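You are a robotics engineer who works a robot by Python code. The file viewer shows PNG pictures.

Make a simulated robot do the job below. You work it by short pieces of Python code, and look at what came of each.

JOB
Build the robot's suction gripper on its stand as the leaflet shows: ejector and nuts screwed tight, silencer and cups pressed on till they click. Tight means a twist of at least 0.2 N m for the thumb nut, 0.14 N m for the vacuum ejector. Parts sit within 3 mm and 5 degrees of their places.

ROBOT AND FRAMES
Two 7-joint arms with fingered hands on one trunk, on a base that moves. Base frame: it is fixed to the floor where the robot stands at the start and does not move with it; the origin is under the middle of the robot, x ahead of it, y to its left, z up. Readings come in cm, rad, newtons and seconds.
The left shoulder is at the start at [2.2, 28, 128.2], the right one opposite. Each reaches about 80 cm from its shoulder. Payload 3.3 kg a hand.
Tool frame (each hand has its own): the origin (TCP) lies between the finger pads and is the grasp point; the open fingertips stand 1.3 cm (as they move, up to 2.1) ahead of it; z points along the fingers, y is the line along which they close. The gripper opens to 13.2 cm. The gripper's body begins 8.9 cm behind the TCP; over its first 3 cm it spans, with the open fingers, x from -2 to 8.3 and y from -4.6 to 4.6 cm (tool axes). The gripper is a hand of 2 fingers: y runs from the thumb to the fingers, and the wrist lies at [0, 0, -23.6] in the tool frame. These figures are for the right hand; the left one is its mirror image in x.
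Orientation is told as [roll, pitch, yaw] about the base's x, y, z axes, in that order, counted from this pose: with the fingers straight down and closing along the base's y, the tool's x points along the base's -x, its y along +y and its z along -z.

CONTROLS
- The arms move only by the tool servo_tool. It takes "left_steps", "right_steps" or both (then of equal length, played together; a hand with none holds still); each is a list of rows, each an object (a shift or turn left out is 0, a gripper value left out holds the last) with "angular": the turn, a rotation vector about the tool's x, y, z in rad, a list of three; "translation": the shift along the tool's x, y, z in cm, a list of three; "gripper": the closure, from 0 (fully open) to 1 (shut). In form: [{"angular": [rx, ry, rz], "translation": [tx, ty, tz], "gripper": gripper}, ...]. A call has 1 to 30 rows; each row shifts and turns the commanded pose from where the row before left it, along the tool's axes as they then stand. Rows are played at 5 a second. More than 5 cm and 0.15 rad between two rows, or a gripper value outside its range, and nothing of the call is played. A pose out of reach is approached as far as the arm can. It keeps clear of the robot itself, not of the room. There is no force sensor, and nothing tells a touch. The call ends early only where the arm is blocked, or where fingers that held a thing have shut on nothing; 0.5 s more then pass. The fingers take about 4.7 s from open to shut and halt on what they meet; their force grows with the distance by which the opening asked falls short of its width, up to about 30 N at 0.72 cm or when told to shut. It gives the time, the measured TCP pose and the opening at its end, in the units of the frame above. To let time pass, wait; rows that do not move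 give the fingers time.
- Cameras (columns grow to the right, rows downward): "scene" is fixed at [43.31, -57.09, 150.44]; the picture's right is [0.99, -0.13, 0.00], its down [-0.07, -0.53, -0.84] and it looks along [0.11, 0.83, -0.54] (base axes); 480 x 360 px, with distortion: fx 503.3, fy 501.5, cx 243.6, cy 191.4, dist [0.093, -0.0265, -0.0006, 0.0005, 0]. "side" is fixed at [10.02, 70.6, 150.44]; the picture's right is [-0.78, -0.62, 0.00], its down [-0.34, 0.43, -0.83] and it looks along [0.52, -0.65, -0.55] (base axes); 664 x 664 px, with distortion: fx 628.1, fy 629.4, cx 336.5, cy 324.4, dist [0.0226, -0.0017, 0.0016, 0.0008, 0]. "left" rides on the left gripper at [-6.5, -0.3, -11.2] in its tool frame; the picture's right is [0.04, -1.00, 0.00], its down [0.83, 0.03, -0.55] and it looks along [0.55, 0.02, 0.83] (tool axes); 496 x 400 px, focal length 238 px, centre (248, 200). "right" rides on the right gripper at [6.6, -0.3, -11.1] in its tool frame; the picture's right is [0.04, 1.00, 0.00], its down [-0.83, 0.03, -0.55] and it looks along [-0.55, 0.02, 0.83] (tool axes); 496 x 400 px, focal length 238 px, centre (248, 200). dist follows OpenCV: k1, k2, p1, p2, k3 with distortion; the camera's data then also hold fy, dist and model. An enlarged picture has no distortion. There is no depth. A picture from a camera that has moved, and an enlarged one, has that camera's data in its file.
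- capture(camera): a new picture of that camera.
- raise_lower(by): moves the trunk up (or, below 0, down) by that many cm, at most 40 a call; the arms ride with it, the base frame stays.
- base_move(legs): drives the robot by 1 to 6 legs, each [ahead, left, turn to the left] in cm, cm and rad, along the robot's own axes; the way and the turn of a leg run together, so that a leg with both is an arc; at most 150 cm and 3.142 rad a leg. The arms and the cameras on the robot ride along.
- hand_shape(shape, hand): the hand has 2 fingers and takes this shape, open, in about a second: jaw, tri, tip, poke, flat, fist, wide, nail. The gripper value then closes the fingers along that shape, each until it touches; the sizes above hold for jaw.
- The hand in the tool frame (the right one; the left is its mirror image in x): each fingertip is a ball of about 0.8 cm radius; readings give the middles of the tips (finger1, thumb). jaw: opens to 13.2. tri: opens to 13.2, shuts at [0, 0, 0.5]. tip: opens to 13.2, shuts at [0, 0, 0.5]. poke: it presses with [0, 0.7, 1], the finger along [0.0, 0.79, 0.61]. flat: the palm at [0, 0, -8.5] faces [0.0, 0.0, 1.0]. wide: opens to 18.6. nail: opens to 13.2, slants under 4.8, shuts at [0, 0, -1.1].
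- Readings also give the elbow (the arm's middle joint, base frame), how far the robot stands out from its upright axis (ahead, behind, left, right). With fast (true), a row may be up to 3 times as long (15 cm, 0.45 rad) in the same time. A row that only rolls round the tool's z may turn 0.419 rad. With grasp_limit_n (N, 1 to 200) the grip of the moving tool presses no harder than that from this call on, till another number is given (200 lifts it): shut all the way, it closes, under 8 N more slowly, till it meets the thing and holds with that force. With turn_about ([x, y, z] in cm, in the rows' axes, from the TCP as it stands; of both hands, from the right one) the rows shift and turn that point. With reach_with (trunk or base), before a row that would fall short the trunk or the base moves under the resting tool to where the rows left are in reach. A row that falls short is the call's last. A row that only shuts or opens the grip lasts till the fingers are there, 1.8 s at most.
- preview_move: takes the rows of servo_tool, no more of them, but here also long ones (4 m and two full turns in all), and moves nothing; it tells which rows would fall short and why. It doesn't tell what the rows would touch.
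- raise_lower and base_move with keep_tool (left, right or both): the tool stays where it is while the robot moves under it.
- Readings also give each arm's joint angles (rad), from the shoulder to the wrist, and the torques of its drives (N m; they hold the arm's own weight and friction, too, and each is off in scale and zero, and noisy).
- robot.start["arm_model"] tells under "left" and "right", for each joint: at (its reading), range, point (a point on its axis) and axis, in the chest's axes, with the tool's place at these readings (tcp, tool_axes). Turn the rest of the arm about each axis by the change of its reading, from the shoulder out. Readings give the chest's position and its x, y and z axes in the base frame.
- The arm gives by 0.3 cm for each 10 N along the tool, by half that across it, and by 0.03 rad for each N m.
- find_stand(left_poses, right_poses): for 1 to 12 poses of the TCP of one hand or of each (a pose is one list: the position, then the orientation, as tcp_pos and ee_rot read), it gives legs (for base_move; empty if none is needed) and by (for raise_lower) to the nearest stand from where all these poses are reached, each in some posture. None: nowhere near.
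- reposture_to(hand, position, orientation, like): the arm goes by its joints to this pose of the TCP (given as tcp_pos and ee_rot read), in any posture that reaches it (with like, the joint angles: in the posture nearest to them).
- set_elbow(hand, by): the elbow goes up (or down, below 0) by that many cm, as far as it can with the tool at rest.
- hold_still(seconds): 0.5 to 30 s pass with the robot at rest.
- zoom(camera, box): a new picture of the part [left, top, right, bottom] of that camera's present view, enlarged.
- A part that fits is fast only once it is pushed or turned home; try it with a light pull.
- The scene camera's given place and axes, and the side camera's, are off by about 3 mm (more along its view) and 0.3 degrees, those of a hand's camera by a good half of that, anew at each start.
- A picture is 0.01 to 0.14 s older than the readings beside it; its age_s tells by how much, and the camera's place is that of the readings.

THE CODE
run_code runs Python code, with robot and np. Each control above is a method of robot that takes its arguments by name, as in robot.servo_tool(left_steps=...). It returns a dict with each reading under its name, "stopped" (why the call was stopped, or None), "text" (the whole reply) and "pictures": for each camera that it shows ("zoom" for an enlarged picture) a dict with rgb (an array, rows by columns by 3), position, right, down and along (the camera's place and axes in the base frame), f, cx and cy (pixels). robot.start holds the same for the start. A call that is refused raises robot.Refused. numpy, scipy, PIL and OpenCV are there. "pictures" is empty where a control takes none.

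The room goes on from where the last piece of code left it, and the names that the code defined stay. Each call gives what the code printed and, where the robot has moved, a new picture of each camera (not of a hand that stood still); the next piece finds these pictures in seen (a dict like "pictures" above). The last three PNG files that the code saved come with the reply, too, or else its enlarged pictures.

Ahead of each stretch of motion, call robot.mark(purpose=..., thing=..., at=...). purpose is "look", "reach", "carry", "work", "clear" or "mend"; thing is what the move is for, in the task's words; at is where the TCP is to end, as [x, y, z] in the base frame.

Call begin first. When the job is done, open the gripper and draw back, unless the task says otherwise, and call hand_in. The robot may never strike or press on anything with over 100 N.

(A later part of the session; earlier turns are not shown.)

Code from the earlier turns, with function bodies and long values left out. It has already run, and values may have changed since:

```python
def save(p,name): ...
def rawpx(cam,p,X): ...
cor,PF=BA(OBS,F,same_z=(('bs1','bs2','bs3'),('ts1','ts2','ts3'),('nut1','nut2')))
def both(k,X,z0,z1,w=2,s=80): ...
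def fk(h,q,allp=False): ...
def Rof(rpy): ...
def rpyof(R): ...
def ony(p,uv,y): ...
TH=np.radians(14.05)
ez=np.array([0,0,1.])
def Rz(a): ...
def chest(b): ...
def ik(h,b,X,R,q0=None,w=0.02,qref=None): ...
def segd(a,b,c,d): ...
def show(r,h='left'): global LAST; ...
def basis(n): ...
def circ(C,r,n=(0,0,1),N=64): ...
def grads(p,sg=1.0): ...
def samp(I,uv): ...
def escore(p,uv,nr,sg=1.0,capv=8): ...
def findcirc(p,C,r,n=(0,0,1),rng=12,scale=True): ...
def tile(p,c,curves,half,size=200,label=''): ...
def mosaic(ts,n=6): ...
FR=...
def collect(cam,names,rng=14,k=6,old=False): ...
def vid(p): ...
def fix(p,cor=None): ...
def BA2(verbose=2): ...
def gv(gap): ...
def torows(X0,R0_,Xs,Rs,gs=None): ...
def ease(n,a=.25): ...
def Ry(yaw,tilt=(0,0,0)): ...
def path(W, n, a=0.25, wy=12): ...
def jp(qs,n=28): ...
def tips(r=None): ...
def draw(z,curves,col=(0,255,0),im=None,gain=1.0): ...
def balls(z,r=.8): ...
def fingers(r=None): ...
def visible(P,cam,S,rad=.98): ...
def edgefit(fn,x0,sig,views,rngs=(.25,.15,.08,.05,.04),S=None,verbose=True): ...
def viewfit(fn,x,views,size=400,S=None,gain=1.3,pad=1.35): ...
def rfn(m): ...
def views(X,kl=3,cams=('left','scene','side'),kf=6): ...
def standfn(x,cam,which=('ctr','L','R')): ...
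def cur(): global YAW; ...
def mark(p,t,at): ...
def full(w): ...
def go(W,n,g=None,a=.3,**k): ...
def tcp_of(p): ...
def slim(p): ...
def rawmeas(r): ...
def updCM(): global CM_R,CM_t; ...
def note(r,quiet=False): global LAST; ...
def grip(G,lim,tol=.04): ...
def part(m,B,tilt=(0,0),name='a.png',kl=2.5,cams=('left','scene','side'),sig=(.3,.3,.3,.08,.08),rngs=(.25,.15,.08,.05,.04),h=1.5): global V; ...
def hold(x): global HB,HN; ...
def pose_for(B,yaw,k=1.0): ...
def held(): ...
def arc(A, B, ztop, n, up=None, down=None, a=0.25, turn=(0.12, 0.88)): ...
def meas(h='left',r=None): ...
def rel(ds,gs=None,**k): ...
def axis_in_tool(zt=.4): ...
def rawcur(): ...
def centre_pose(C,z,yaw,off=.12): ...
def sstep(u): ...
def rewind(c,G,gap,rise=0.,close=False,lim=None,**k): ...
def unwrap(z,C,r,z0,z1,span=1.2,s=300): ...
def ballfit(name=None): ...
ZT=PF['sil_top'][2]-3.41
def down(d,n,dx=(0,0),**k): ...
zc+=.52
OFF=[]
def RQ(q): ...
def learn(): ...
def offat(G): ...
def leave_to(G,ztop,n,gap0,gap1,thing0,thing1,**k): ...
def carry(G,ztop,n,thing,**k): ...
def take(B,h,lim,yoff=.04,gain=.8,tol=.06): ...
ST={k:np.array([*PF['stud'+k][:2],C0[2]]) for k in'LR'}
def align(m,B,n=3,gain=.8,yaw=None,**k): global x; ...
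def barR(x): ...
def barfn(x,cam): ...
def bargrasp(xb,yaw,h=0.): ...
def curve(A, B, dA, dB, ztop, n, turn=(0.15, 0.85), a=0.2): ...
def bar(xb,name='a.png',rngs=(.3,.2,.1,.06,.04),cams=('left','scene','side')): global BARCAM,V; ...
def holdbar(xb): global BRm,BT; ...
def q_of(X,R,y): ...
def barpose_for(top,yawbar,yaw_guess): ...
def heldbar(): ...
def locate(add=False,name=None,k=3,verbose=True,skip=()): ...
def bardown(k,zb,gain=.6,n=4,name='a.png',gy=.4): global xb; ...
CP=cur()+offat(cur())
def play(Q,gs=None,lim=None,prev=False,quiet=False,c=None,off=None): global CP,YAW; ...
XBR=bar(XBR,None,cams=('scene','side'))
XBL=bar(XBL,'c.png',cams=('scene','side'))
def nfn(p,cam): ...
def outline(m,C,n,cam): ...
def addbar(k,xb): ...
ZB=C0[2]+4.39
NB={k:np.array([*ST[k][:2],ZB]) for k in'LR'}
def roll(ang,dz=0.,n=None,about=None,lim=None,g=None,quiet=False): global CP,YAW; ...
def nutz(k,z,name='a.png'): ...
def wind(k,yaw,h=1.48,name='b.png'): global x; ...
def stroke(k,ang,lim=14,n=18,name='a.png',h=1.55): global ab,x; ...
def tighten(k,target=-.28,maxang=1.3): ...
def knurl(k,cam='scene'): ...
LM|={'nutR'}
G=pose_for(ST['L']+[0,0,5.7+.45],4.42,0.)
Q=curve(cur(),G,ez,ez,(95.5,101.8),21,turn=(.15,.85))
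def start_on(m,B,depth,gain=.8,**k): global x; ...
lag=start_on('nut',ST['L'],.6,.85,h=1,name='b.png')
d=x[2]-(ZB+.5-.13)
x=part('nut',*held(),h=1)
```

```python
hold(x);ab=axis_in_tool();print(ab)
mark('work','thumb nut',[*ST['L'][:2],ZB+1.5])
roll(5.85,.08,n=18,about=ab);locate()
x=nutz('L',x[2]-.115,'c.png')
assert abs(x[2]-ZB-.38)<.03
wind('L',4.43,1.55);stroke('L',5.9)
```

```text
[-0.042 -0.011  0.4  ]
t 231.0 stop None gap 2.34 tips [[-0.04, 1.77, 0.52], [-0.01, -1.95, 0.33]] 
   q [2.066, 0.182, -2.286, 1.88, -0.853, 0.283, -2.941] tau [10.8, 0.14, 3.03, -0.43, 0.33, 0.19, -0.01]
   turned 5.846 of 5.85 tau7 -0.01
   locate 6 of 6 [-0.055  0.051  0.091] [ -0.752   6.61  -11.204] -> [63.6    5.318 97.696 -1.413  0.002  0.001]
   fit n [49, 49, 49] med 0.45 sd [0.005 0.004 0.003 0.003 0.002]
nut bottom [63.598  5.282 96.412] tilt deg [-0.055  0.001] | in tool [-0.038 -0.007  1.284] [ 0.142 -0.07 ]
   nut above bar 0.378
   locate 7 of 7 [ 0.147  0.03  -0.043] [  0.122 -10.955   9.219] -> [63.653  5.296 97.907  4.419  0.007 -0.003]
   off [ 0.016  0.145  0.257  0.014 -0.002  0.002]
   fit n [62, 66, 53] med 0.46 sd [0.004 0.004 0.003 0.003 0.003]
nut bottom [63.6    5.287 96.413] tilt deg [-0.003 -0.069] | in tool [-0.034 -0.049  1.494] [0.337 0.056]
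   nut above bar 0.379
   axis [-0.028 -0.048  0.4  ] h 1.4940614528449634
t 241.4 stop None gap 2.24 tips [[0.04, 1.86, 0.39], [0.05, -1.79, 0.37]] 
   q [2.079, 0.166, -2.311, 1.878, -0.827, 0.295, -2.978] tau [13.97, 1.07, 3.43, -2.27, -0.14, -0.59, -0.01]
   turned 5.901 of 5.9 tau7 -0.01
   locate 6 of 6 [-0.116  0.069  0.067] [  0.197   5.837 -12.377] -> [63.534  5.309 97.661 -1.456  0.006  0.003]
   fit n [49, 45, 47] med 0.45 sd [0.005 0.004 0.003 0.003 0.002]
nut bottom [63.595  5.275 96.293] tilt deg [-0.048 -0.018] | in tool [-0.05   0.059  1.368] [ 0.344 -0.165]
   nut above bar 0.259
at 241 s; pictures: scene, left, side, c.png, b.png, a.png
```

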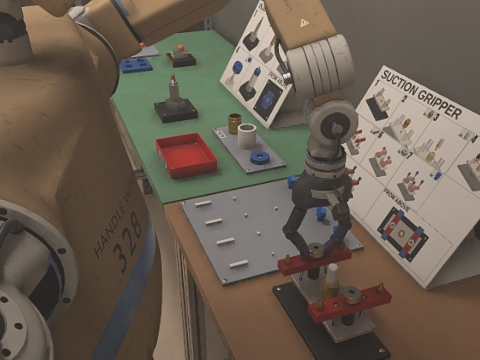

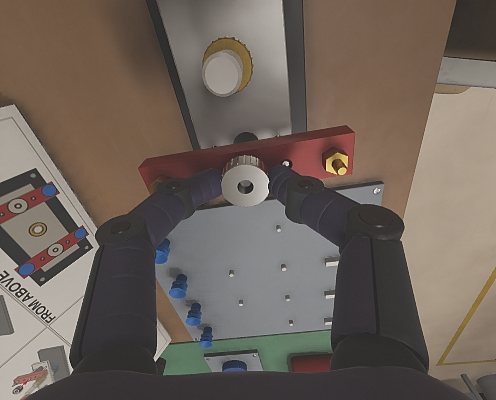

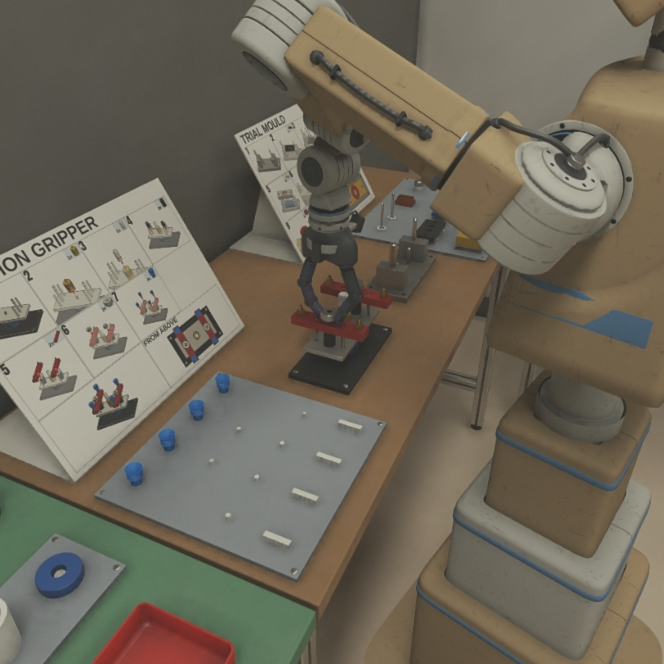

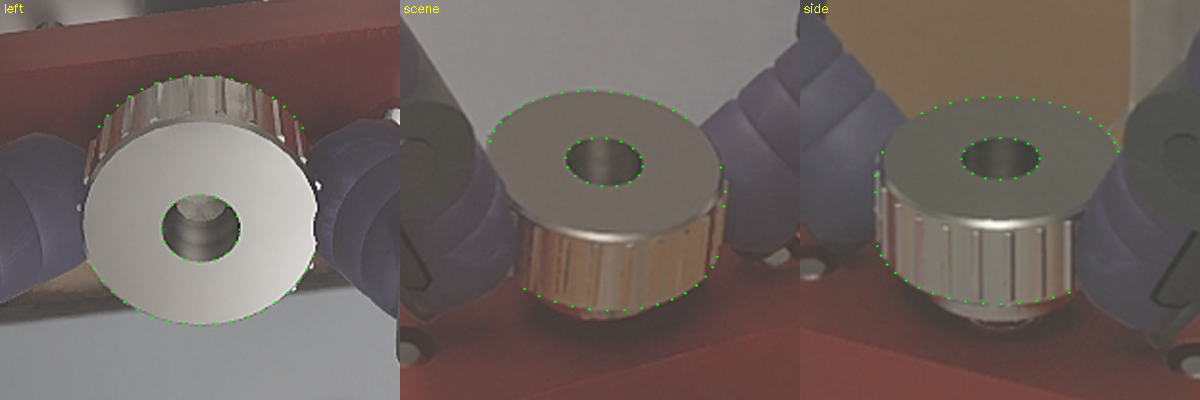

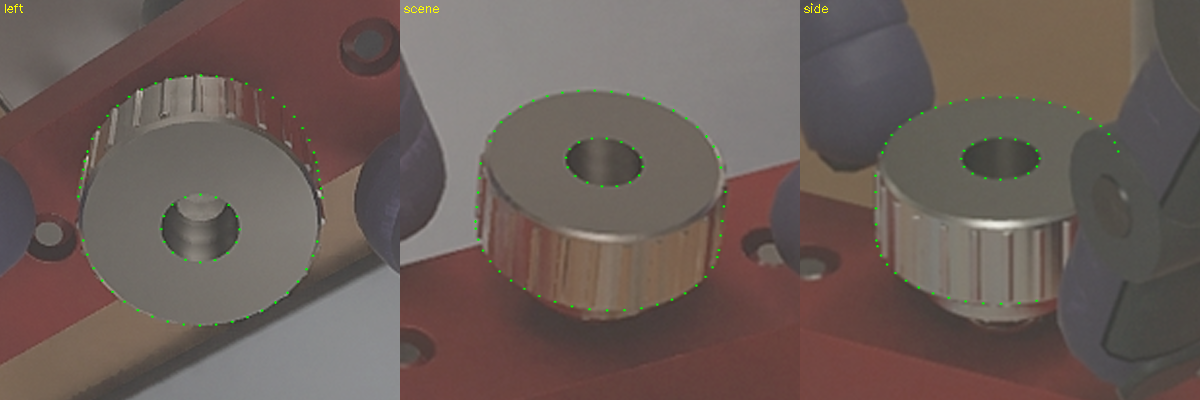

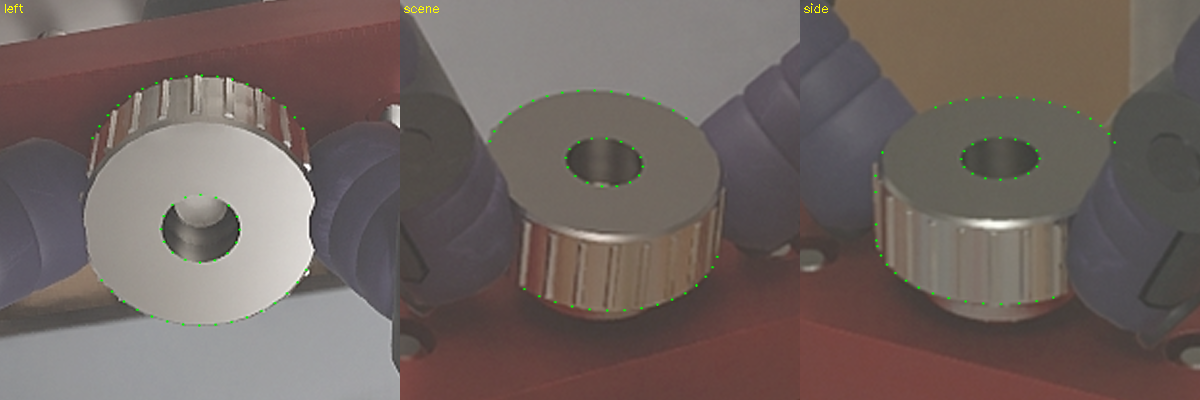

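```python
wind('L',4.44,1.6,None);stroke('L',5.86,name=None,h=1.58)
assert abs(x[2]-ZB-.143)<.03
wind('L',4.44,1.64);stroke('L',5.86,h=1.6)
```

```text
locate 8 of 9 [ 0.134 -0.046  0.103] [-0.849 -2.754  2.066] -> [63.606  5.256 97.755  4.446  0.001  0.003]
   off [ 0.044  0.176  0.361  0.001  0.002 -0.004]
   fit n [66, 67, 54] med 0.49 sd [0.004 0.004 0.003 0.003 0.003]
nut bottom [63.596  5.285 96.297] tilt deg [-0.036 -0.036] | in tool [ 0.026 -0.012  1.458] [-0.054 -0.222]
   nut above bar 0.263
   axis [ 0.025 -0.016  0.4  ] h 1.458063407808112
t 252.1 stop None gap 2.07 tips [[-0.01, 1.76, 0.5], [-0.02, -1.84, 0.51]] 
   q [2.072, 0.18, -2.292, 1.88, -0.848, 0.29, -2.932] tau [13.33, 2.02, 3.92, -1.72, -0.33, -0.3, 0.01]
   turned 5.862 of 5.86 tau7 0.01
   locate 6 of 6 [0.066 0.054 0.081] [ 0.952  2.577 -5.187] -> [63.584  5.303 97.721 -1.412 -0.     0.002]
   fit n [47, 45, 45] med 0.43 sd [0.005 0.004 0.003 0.003 0.002]
nut bottom [63.598  5.276 96.177] tilt deg [-0.07   0.005] | in tool [-0.029  0.013  1.544] [ 0.02  -0.192]
   nut above bar 0.143
   locate 8 of 9 [0.198 0.001 0.03 ] [-0.292 -2.672  2.978] -> [63.536  5.346 97.633  4.446  0.001 -0.002]
   off [ 0.113  0.092  0.45  -0.     0.001  0.001]
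   fit n [66, 64, 55] med 0.47 sd [0.005 0.004 0.003 0.003 0.003]
nut bottom [63.599  5.282 96.179] tilt deg [-0.057 -0.015] | in tool [-0.047  0.075  1.454] [0.048 0.046]
   nut above bar 0.145
   axis [-0.046  0.076  0.4  ] h 1.454031877059285
t 262.6 stop None gap 2.26 tips [[-0.01, 1.83, 0.44], [-0.03, -1.89, 0.36]] 
   q [2.075, 0.171, -2.304, 1.885, -0.831, 0.283, -2.922] tau [13.4, 1.08, 3.84, -1.76, 0.02, -0.25, 0.0]
   turned 5.864 of 5.86 tau7 0.0
   locate 6 of 6 [-0.061  0.058  0.06 ] [ 2.453  6.966 -9.188] -> [63.564  5.251 97.568 -1.407 -0.002 -0.002]
   fit n [45, 45, 47] med 0.45 sd [0.005 0.005 0.003 0.003 0.003]
nut bottom [63.592  5.274 96.061] tilt deg [-0.083  0.083] | in tool [0.021 0.028 1.507] [-0.013  0.057]
   nut above bar 0.027
at 263 s; pictures: scene, left, side, b.png, a.png
```

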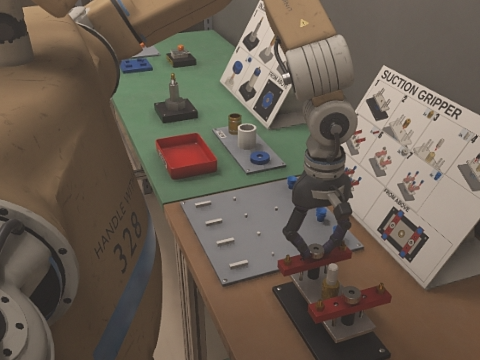

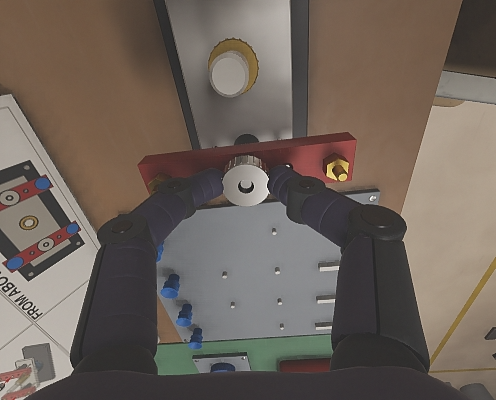

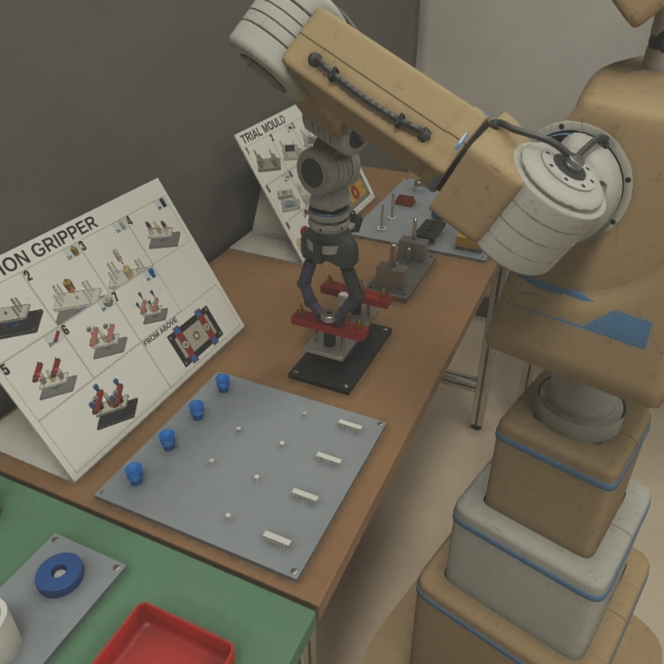

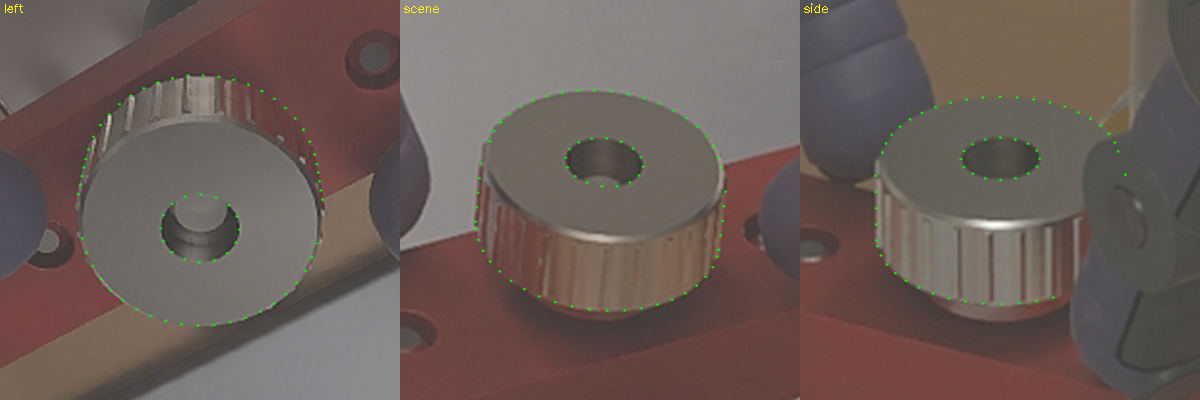

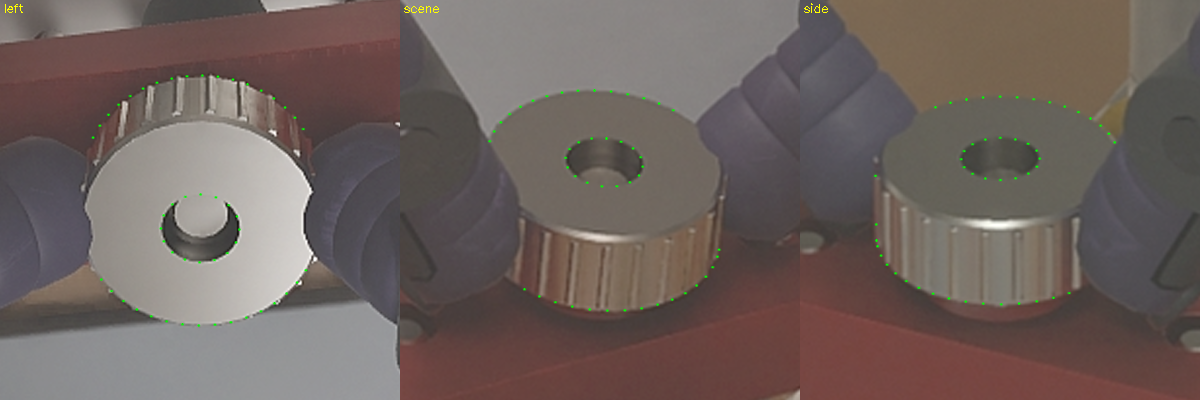

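```python
OFF[:]=[(OFF[-1][0],np.array([.07,.13,.5,.001,.002,-.001]))]
wind('L',4.44,1.6,None);stroke('L',2.7,26,n=11,h=1.56)
U=[knurl('L')]
for i in range(5):
    t0=LAST['left_joint torques'][6]
    if t0<-.29: break
    roll(.22 if t0>-.17 else .13,0,n=2,about=ab,quiet=True);U.append(knurl('L'));print(LAST['left_joint torques'],LAST['left_finger_gap'])
    if LAST['left_joint torques'][6]>t0+.08: break
save(np.clip(np.vstack(U)*1.8,0,255).astype(np.uint8),'b.png')
locate();x=nutz('L',x[2],'c.png')
```

```text
locate 8 of 9 [ 0.094  0.05  -0.009] [ 1.058 -3.334  4.424] -> [63.633  5.263 97.739  4.441  0.003  0.001]
   off [ 0.041  0.14   0.422 -0.    -0.001 -0.002]
   fit n [65, 65, 50] med 0.46 sd [0.004 0.004 0.003 0.003 0.003]
nut bottom [63.592  5.279 96.063] tilt deg [0.024 0.054] | in tool [ 0.    -0.041  1.676] [ 0.199 -0.063]
   nut above bar 0.029
   axis [ 0.005 -0.042  0.4  ] h 1.6764587554165953
t 272.0 stop None gap 2.31 tips [[0.03, 1.77, 0.38], [-0.02, -1.89, 0.46]] 
   q [2.021, 0.209, -2.217, 1.874, -0.934, 0.257, 0.206] tau [12.69, -0.01, 5.41, -0.46, 0.52, 0.39, -0.08]
   turned 2.698 of 2.7 tau7 -0.08
   locate 7 of 10 [-0.017  0.024 -0.041] [-3.486  1.767 -0.997] -> [63.583  5.284 97.651  1.744  0.002 -0.001]
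   fit n [48, 48, 48] med 0.46 sd [0.005 0.004 0.003 0.003 0.003]
nut bottom [63.6    5.272 96.01 ] tilt deg [-0.057  0.041] | in tool [ 0.018 -0.013  1.641] [-0.171 -0.038]
   nut above bar -0.024
   turned 0.218 of 0.22 tau7 -0.12
[13.62, 0.1, 5.09, -0.37, 0.19, 0.44, -0.12] 2.3
   turned 0.22 of 0.22 tau7 -0.21
[13.51, 1.08, 4.59, -0.96, 0.11, -0.06, -0.21] 2.3
   turned 0.125 of 0.13 tau7 -0.2
[14.14, 0.96, 4.99, -1.37, 0.06, -0.35, -0.2] 2.3
   turned 0.127 of 0.13 tau7 -0.24
[15.03, 0.57, 4.68, -1.79, 0.0, -0.44, -0.24] 2.3
   turned 0.126 of 0.13 tau7 -0.33
[14.81, 0.41, 5.09, -1.61, 0.24, -0.41, -0.33] 2.3
   locate 2 of 9 [-0.064  0.031  0.039] [-2.102  1.796 -6.182] -> [63.654  5.314 97.659  0.934 -0.005  0.007]
   fit n [48, 43, 19] med 0.51 sd [0.006 0.006 0.004 0.003 0.004]
nut bottom [63.609  5.284 95.987] tilt deg [-0.054 -0.097] | in tool [0.037 0.015 1.673] [0.592 0.125]
   nut above bar -0.047
at 276 s; pictures: scene, left, side, a.png, b.png, c.png
```

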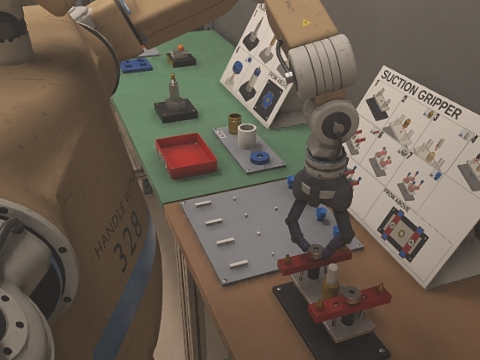

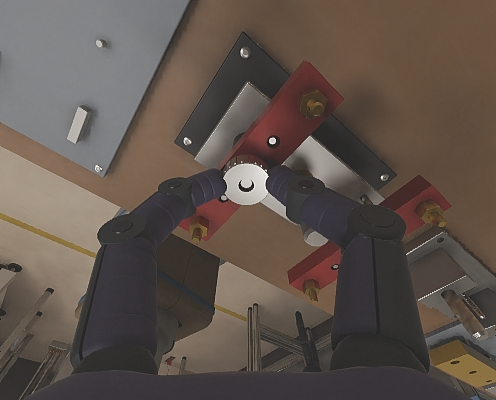

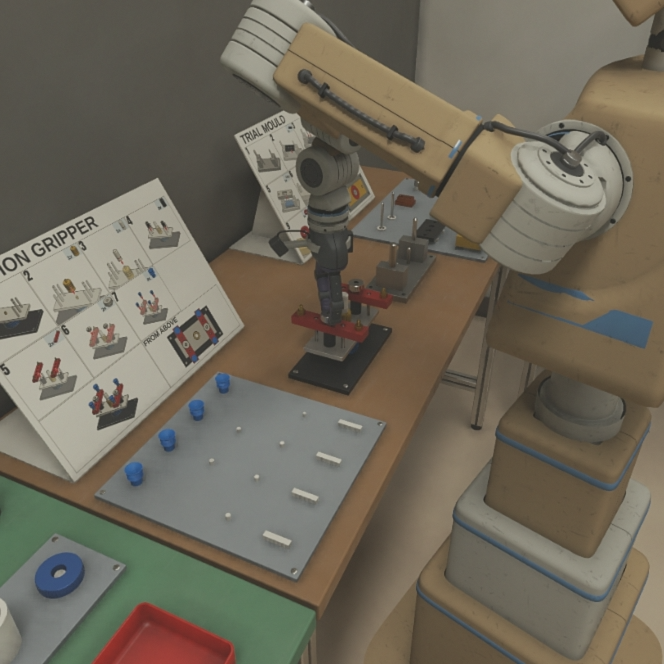

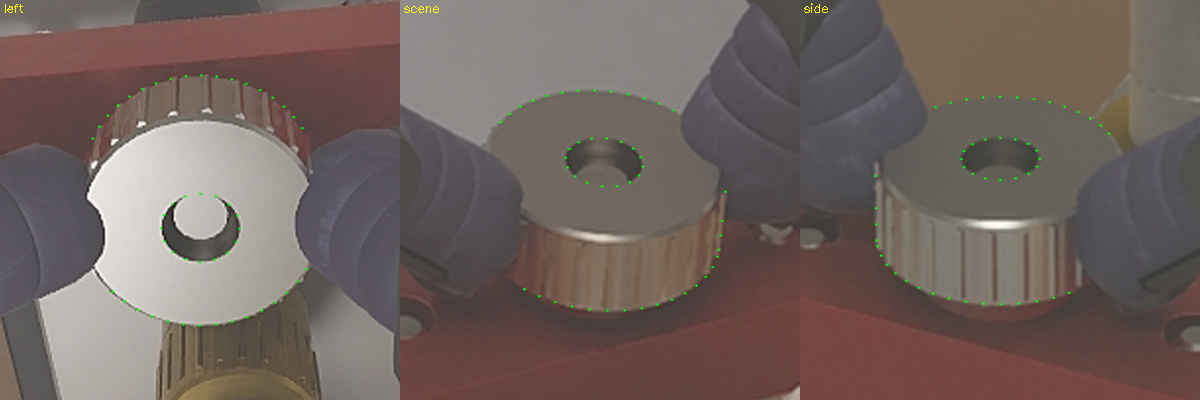

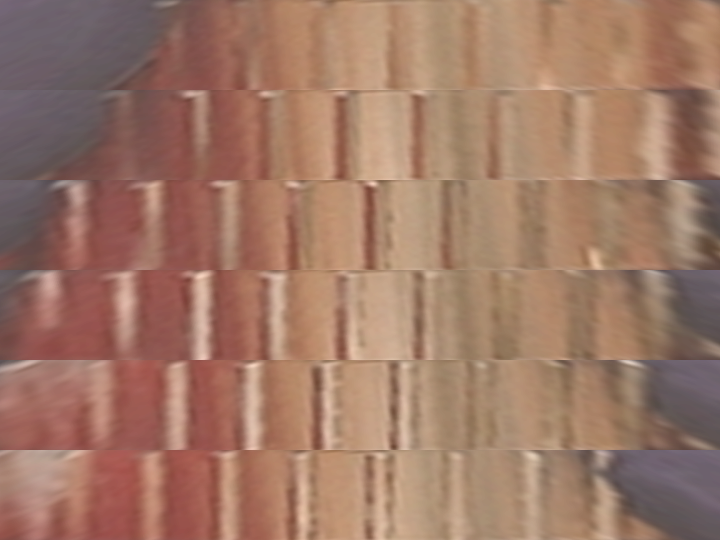

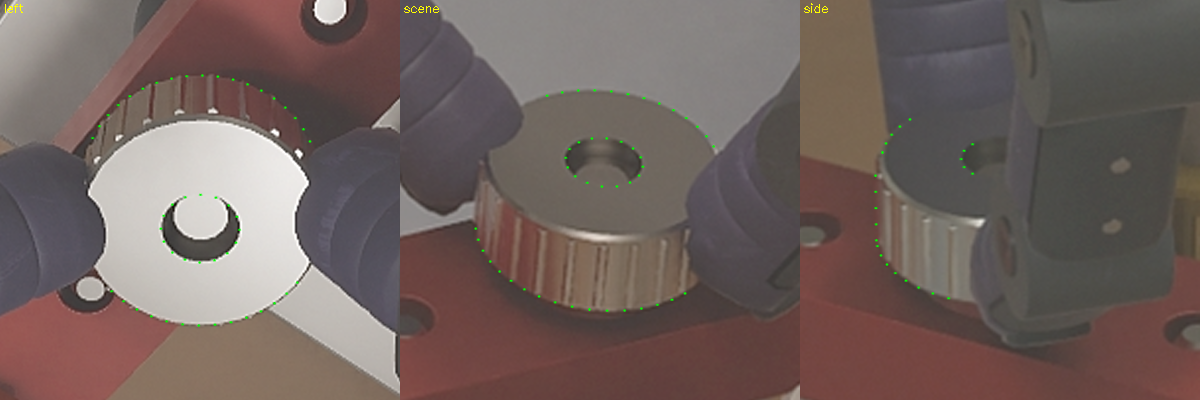

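```python
YC=TH+np.pi/2
PF['nutL']=NB['L']+[-.004,.004,1.555];FR['nutL']=.435;LM|={'nutL'}
def leave2(G,zs,n,gap0,gap1,thing0,thing1,turn=(.2,.8)):
    c=cur();mark('clear',thing0,c);play([c],[gv(gap0)],quiet=True);locate(False)
    OFF[:]=[];learn()
    Q=curve(cur(),G,ez,ez,zs,n,turn=turn);mark('reach',thing1,G)
    play(Q,[gv(gap0) if i<n//3 else gv(gap1) for i in range(n)]);locate();learn()
B=np.array([*PF['cup1'][:2],ZT]);G=centre_pose(B,ZT+2.05,YC,.03)
leave2(G,(101.8,98),20,3.5,3.5,'thumb nut','suction cup')
XBR=bar(XBR,'b.png',cams=('scene','side'));print(XBR[:3]-ST['R'])
XBL=bar(XBL,'c.png',cams=('scene','side'));print(XBL[:3]-ST['L'])
x=part('cup',B,h=1.3)
```

```text
locate 6 of 11 [-0.013  0.02   0.013] [-3.618 -0.314 -0.885] -> [63.667  5.299 97.757  0.919 -0.003  0.005]
   off [-0.064  0.15   0.35  -0.008  0.005 -0.006]
t 281.8 stop None gap 3.58 tips [[0.03, 2.66, 0.51], [0.02, -2.64, 0.45]] 
   q [1.656, 0.485, -2.171, 1.286, -1.038, 0.215, -0.489] tau [14.86, -0.11, 4.5, -0.47, 0.14, -0.15, 0.08]
   aim [72.904 20.602 88.887  1.816  0.     0.   ]
   locate 3 of 3 [0.028 0.022 0.035] [-0.486 -1.054  0.417] -> [72.781 20.686 88.72   1.812 -0.001 -0.001]
   off [ 0.059  0.066  0.517 -0.004  0.006 -0.005]
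   fit n [185, 182] med 0.5 sd [0.003 0.002 0.002 0.001 0.002 0.001]
bar [66.191 -5.207 96.021] [12.642 -0.138  0.039] | in tool [23.58  12.578 -7.275] long axis [1.174 0.101] normal [-0.046 -0.102]
[-0.027 -0.001  4.377]
   fit n [184, 181] med 0.49 sd [0.002 0.002 0.002 0.001 0.002 0.001]
bar [63.59   5.283 96.019] [12.705 -0.088  0.035] | in tool [12.772 12.599 -7.288] long axis [1.111 0.087] normal [ 0.002 -0.087]
[-0.013  0.01   4.374]
   fit n [47, 54, 54] med 0.45 sd [0.005 0.005 0.004 0.002 0.002]
cup bottom [72.866 20.596 86.856] tilt deg [0.081 0.065] | in tool [ 0.105 -0.06   1.865] [ 0.035 -0.125]
at 282 s; pictures: scene, left, side, b.png, c.png, a.png
```

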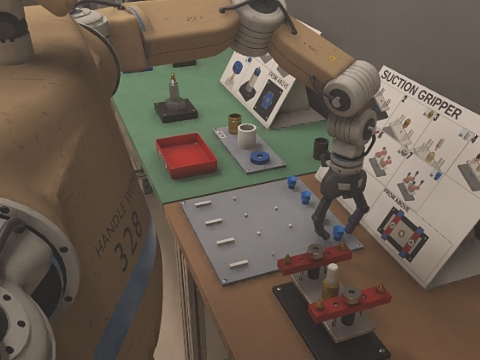

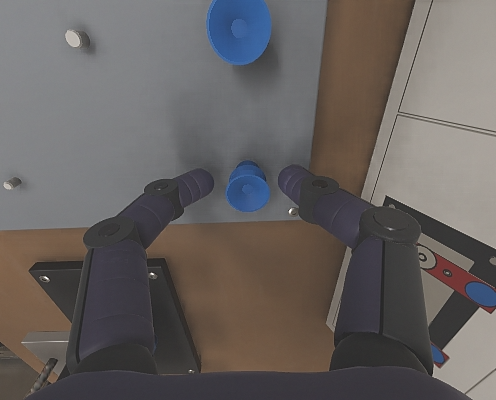

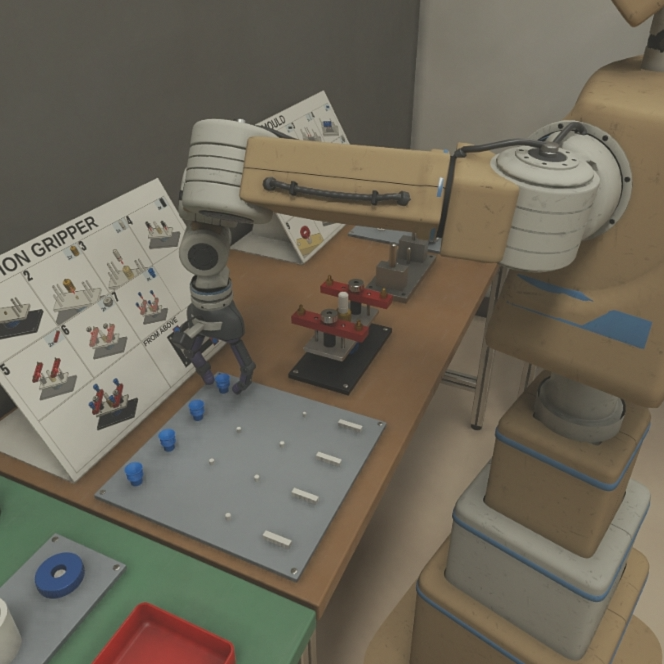

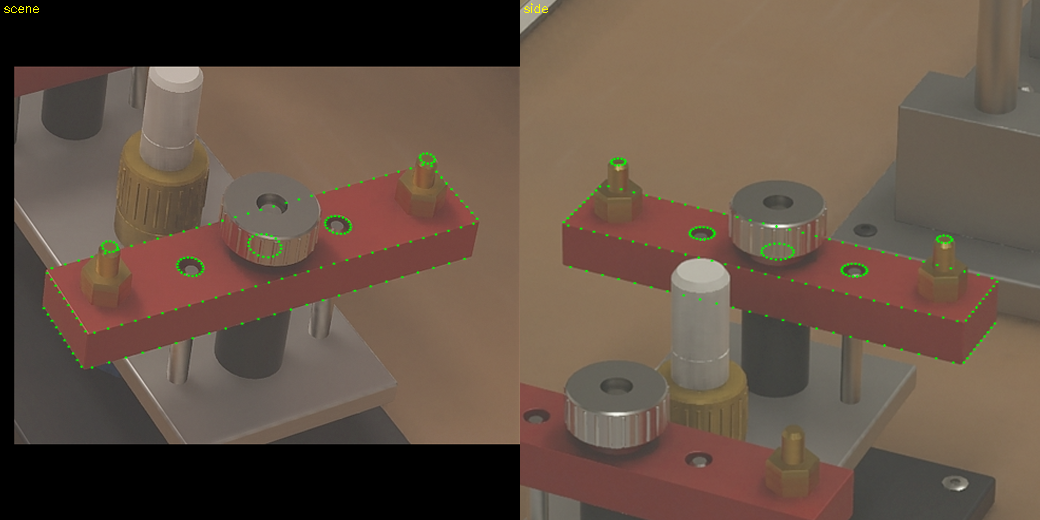

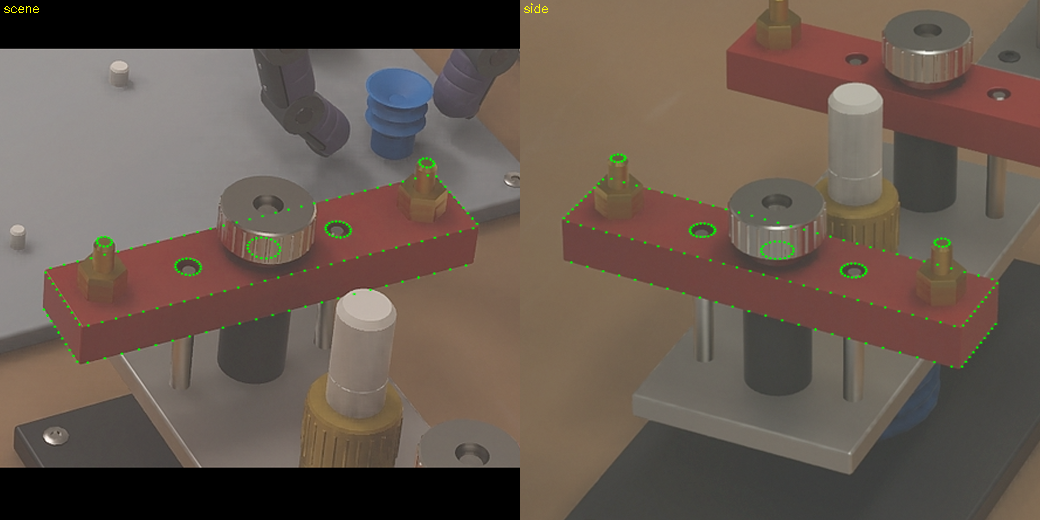

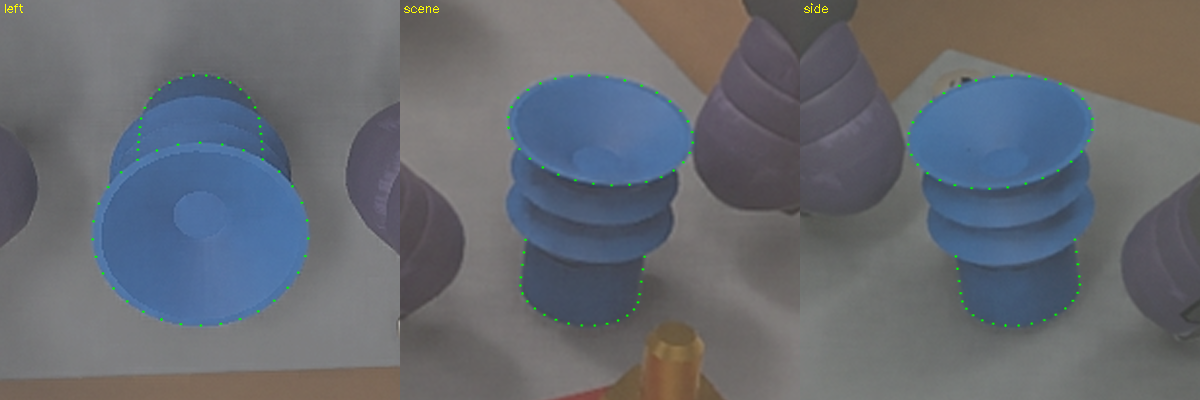

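```python
addbar('L',XBL);addbar('R',XBR)
SEAT={}
for k in('Rf','Rn','Lf','Ln'):
    xb_=part('barb',PF['barb'+k]-1.7*ez,cams=('scene','side'),sig=(.1,.1,.1,.002,.002),name=None,h=1,rngs=(.1,.06,.04));SEAT[k]=np.array([*((xb_[:2]+1.2*xb_[3:]+PF['barb'+k][:2])/2),96.02+.8]);print(k,PF['barb'+k],SEAT[k])
LM-={'cup1'}
take(x[:3],1.97,18,.03)
x=part('cup',x[:3],h=1.3)
```

```text
fit n [32, 33] med 0.39 sd [0.006 0.006 0.005 0.002 0.002]
barb bottom [71.185 -4.1   96.024] tilt deg [-0.007  0.015] | in tool [23.698  7.465 -7.276] [ 0.063 -0.029]
Rf [71.169 -4.086 97.715] [71.177 -4.093 96.82 ]
   fit n [33, 32] med 0.39 sd [0.005 0.006 0.005 0.002 0.002]
barb bottom [61.231 -6.332 96.03 ] tilt deg [-0.026  0.009] | in tool [23.489 17.664 -7.288] [ 0.064 -0.009]
Rn [61.216 -6.319 97.727] [61.223 -6.325 96.82 ]
   fit n [33, 34] med 0.46 sd [0.006 0.006 0.005 0.002 0.002]
barb bottom [68.571  6.41  96.027] tilt deg [ 0.004 -0.002] | in tool [12.868  7.493 -7.293] [ 0.081 -0.035]
Lf [68.566  6.408 97.714] [68.569  6.409 96.82 ]
   fit n [30, 32] med 0.38 sd [0.005 0.007 0.005 0.002 0.002]
barb bottom [58.634  4.159 96.03 ] tilt deg [-0.014 -0.005] | in tool [12.681 17.68  -7.302] [ 0.081 -0.017]
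Ln [58.616  4.164 97.723] [58.625  4.162 96.82 ]
   take: off in tool [ 0.108 -0.092 -0.105]
t 283.5 stop None gap 1.86 tips [[0.06, 1.46, 0.43], [-0.01, -1.72, 0.44]] 
   q [1.66, 0.485, -2.169, 1.286, -1.038, 0.215, -0.489] tau [14.72, 0.01, 4.36, -0.79, 0.06, -0.07, 0.01]
   aim [72.872 20.62  88.805  1.812 -0.001 -0.001]
   locate 2 of 2 [-0.011 -0.045  0.055] [ 0.842 -0.2    1.355] -> [72.843 20.576 88.851  1.812  0.    -0.003]
   fit n [44, 46, 44] med 0.56 sd [0.007 0.006 0.004 0.003 0.003]
cup bottom [72.862 20.61  86.989] tilt deg [ 0.018 -0.03 ] | in tool [-0.03  -0.021  1.862] [ 0.078 -0.203]
at 283 s; pictures: scene, left, side, a.png
```

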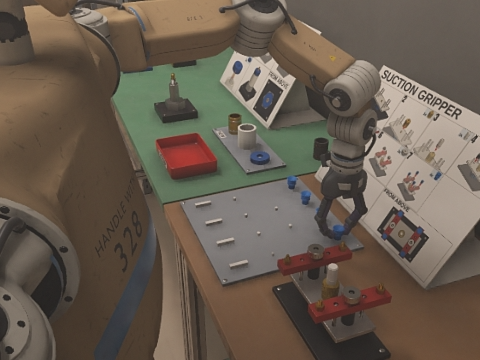

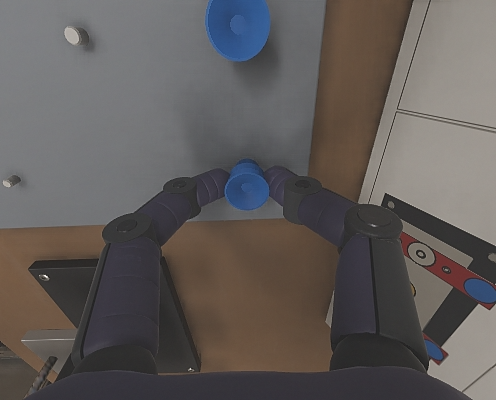

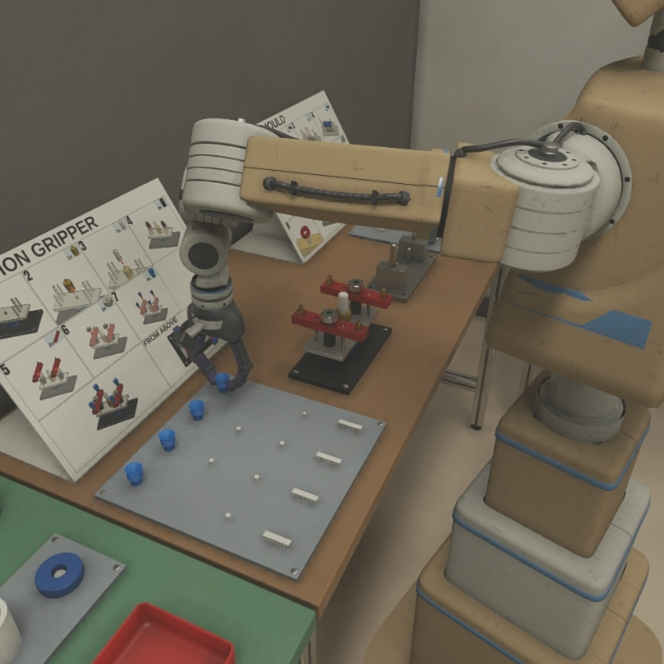

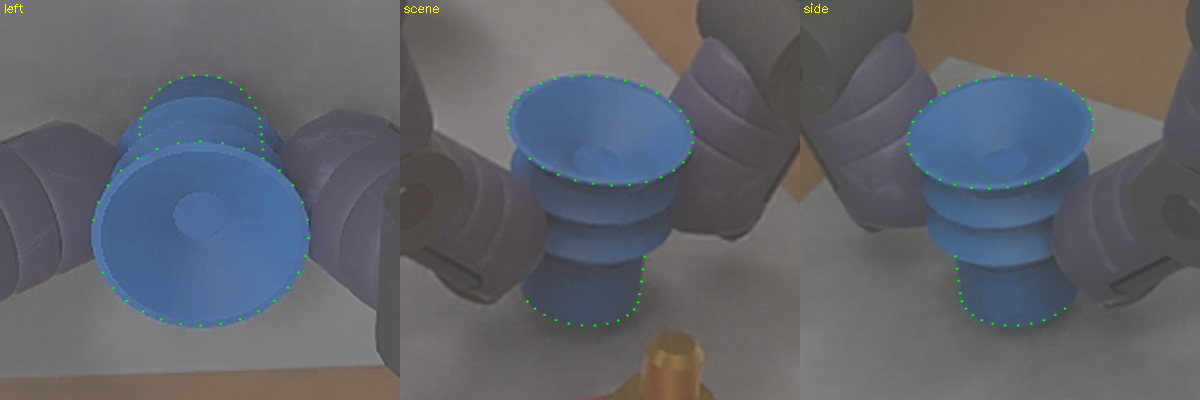

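```python
def cupcarry(k,n,zs=(99.5,102.3),doff=(0,.08,0,0,0,0)):
    global x
    hold(x);LM.discard('barb'+k);G=pose_for(SEAT[k]+[0,0,.9+.55],YC,.5)
    Q=curve(cur(),G,ez,ez,zs,n);o=CP-cur();mark('carry','suction cup',G);play(Q,off=o+doff);locate(name='b.png');learn();print('   doff',CP-cur()-o)
    x=part('cup',*held(),h=1.3);print('  d',x[:3]-SEAT[k])
cupcarry('Rf',19)
```

```text
t 287.8 stop None gap 1.86 tips [[0.06, 1.46, 0.43], [-0.01, -1.72, 0.44]] 
   q [1.864, -0.119, -2.026, 1.141, -1.232, 0.45, -0.054] tau [14.4, 2.08, 4.4, -1.46, 0.14, -0.12, 0.05]
   aim [ 71.16   -4.127 100.132   1.816  -0.     -0.002]
   locate 5 of 5 [ 0.066  0.009 -0.091] [-0.553  0.01   0.164] -> [ 71.251  -3.997 100.195   1.813  -0.     -0.003]
   off [-0.002  0.061  0.408 -0.001  0.005 -0.002]
   doff [-0.091 -0.049 -0.063  0.003  0.     0.001]
   fit n [47, 43, 49] med 0.43 sd [0.006 0.005 0.003 0.003 0.002]
cup bottom [71.284 -3.956 98.372] tilt deg [-0.16  -0.142] | in tool [-0.034 -0.037  1.823] [0.163 0.05 ]
  d [0.107 0.137 1.552]
at 288 s; pictures: scene, left, side, b.png, a.png
```

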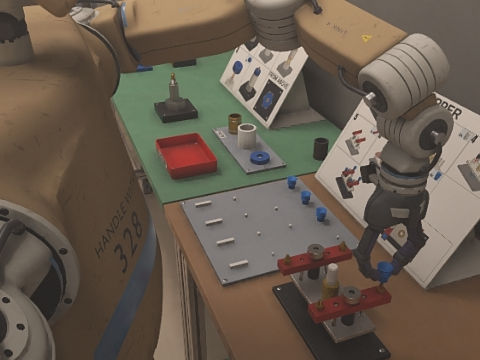

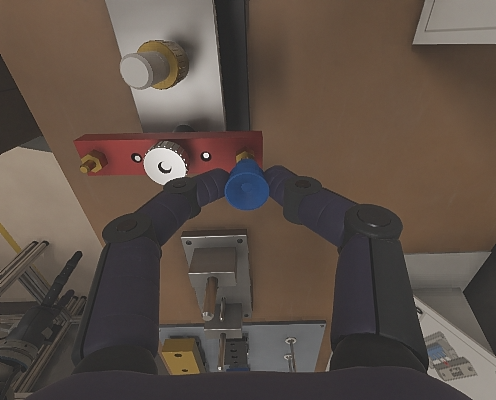

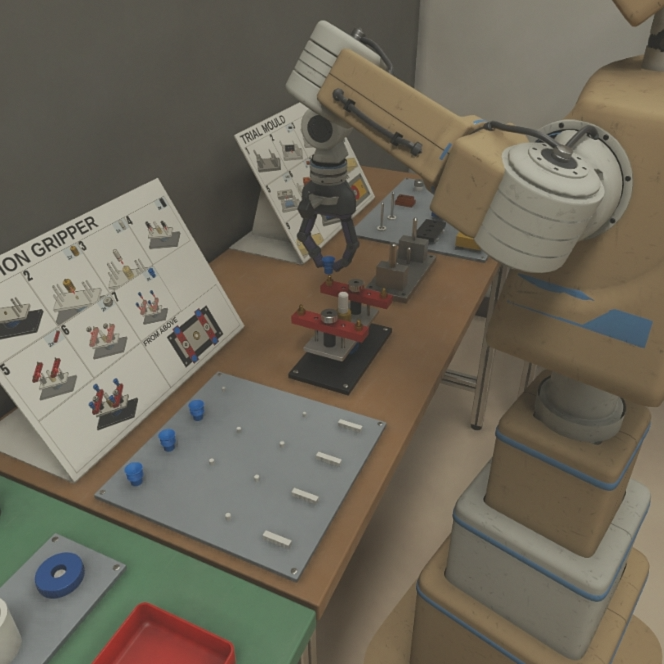

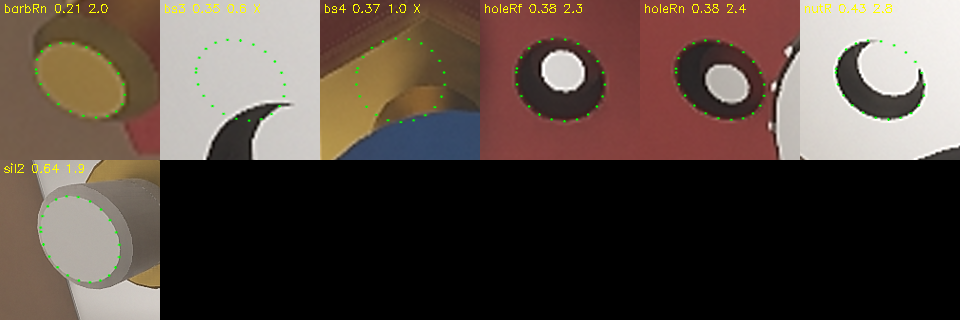

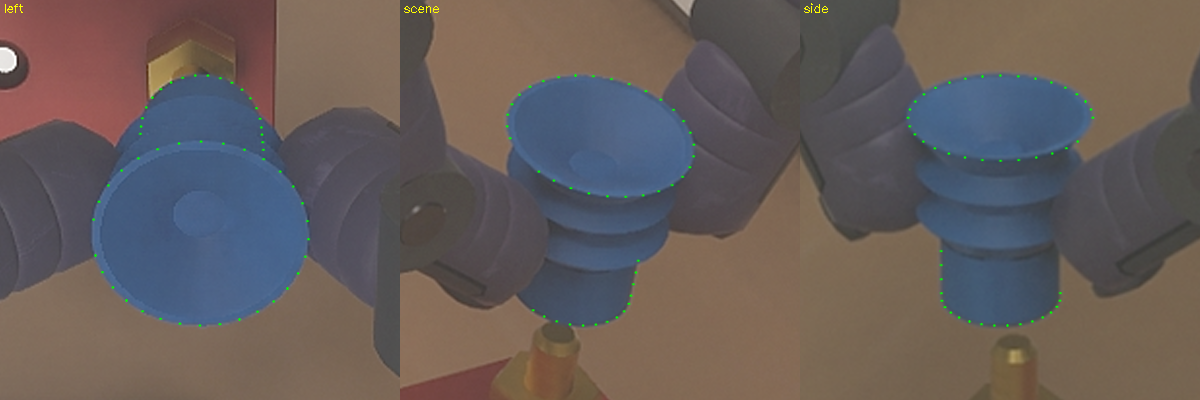

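```python
LM-={'bs3','bs4'}
def cupon(k):
    global x,zc
    e=np.linalg.norm((x[:3]-SEAT[k])[:2])
    if e>.07 or np.abs(x[3:]).max()>.025: align('cup',SEAT[k]+[0,0,1.08],gain=.85,h=1.3,name='b.png')
    e=np.linalg.norm((x[:3]-SEAT[k])[:2]);assert e<.15,e
    d=x[2]-SEAT[k][2]-.2;zc=cur()[2]-d
    return start_on('cup',SEAT[k],d,.7,h=1.3)
cupon('Rf')
```

```text
locate 5 of 5 [ 0.043 -0.096 -0.165] [ 0.448 -0.073  0.354] -> [71.2   -4.137 99.818  1.813 -0.    -0.002]
   fit n [44, 43, 49] med 0.39 sd [0.005 0.005 0.003 0.002 0.002]
cup bottom [71.224 -4.1   97.992] tilt deg [-0.025 -0.111] | in tool [-0.031 -0.029  1.826] [ 0.153 -0.036]
  d [ 0.047 -0.007  0.092]
t 289.6 stop None gap 1.86 tips [[0.06, 1.46, 0.43], [-0.01, -1.72, 0.44]] 
   q [1.833, -0.126, -2.035, 1.133, -1.215, 0.429, -0.051] tau [14.34, 1.76, 4.38, -0.99, 0.17, -0.01, 0.08]
   aim [71.167 -4.132 98.846  1.813 -0.    -0.002]
   locate 5 of 5 [-0.106  0.078 -0.171] [-1.306 -1.625 -0.305] -> [71.153 -4.18  98.85   1.813 -0.001 -0.001]
   fit n [44, 43, 49] med 0.47 sd [0.006 0.006 0.003 0.003 0.002]
cup bottom [71.169 -4.124 97.009] tilt deg [ 0.104 -0.57 ] | in tool [-0.051 -0.028  1.84 ] [ 0.635 -0.012]
  d [-0.007 -0.031  0.189] lag -0.010670113552407656
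at 290 s; pictures: scene, left, side, b.png, a.png
```

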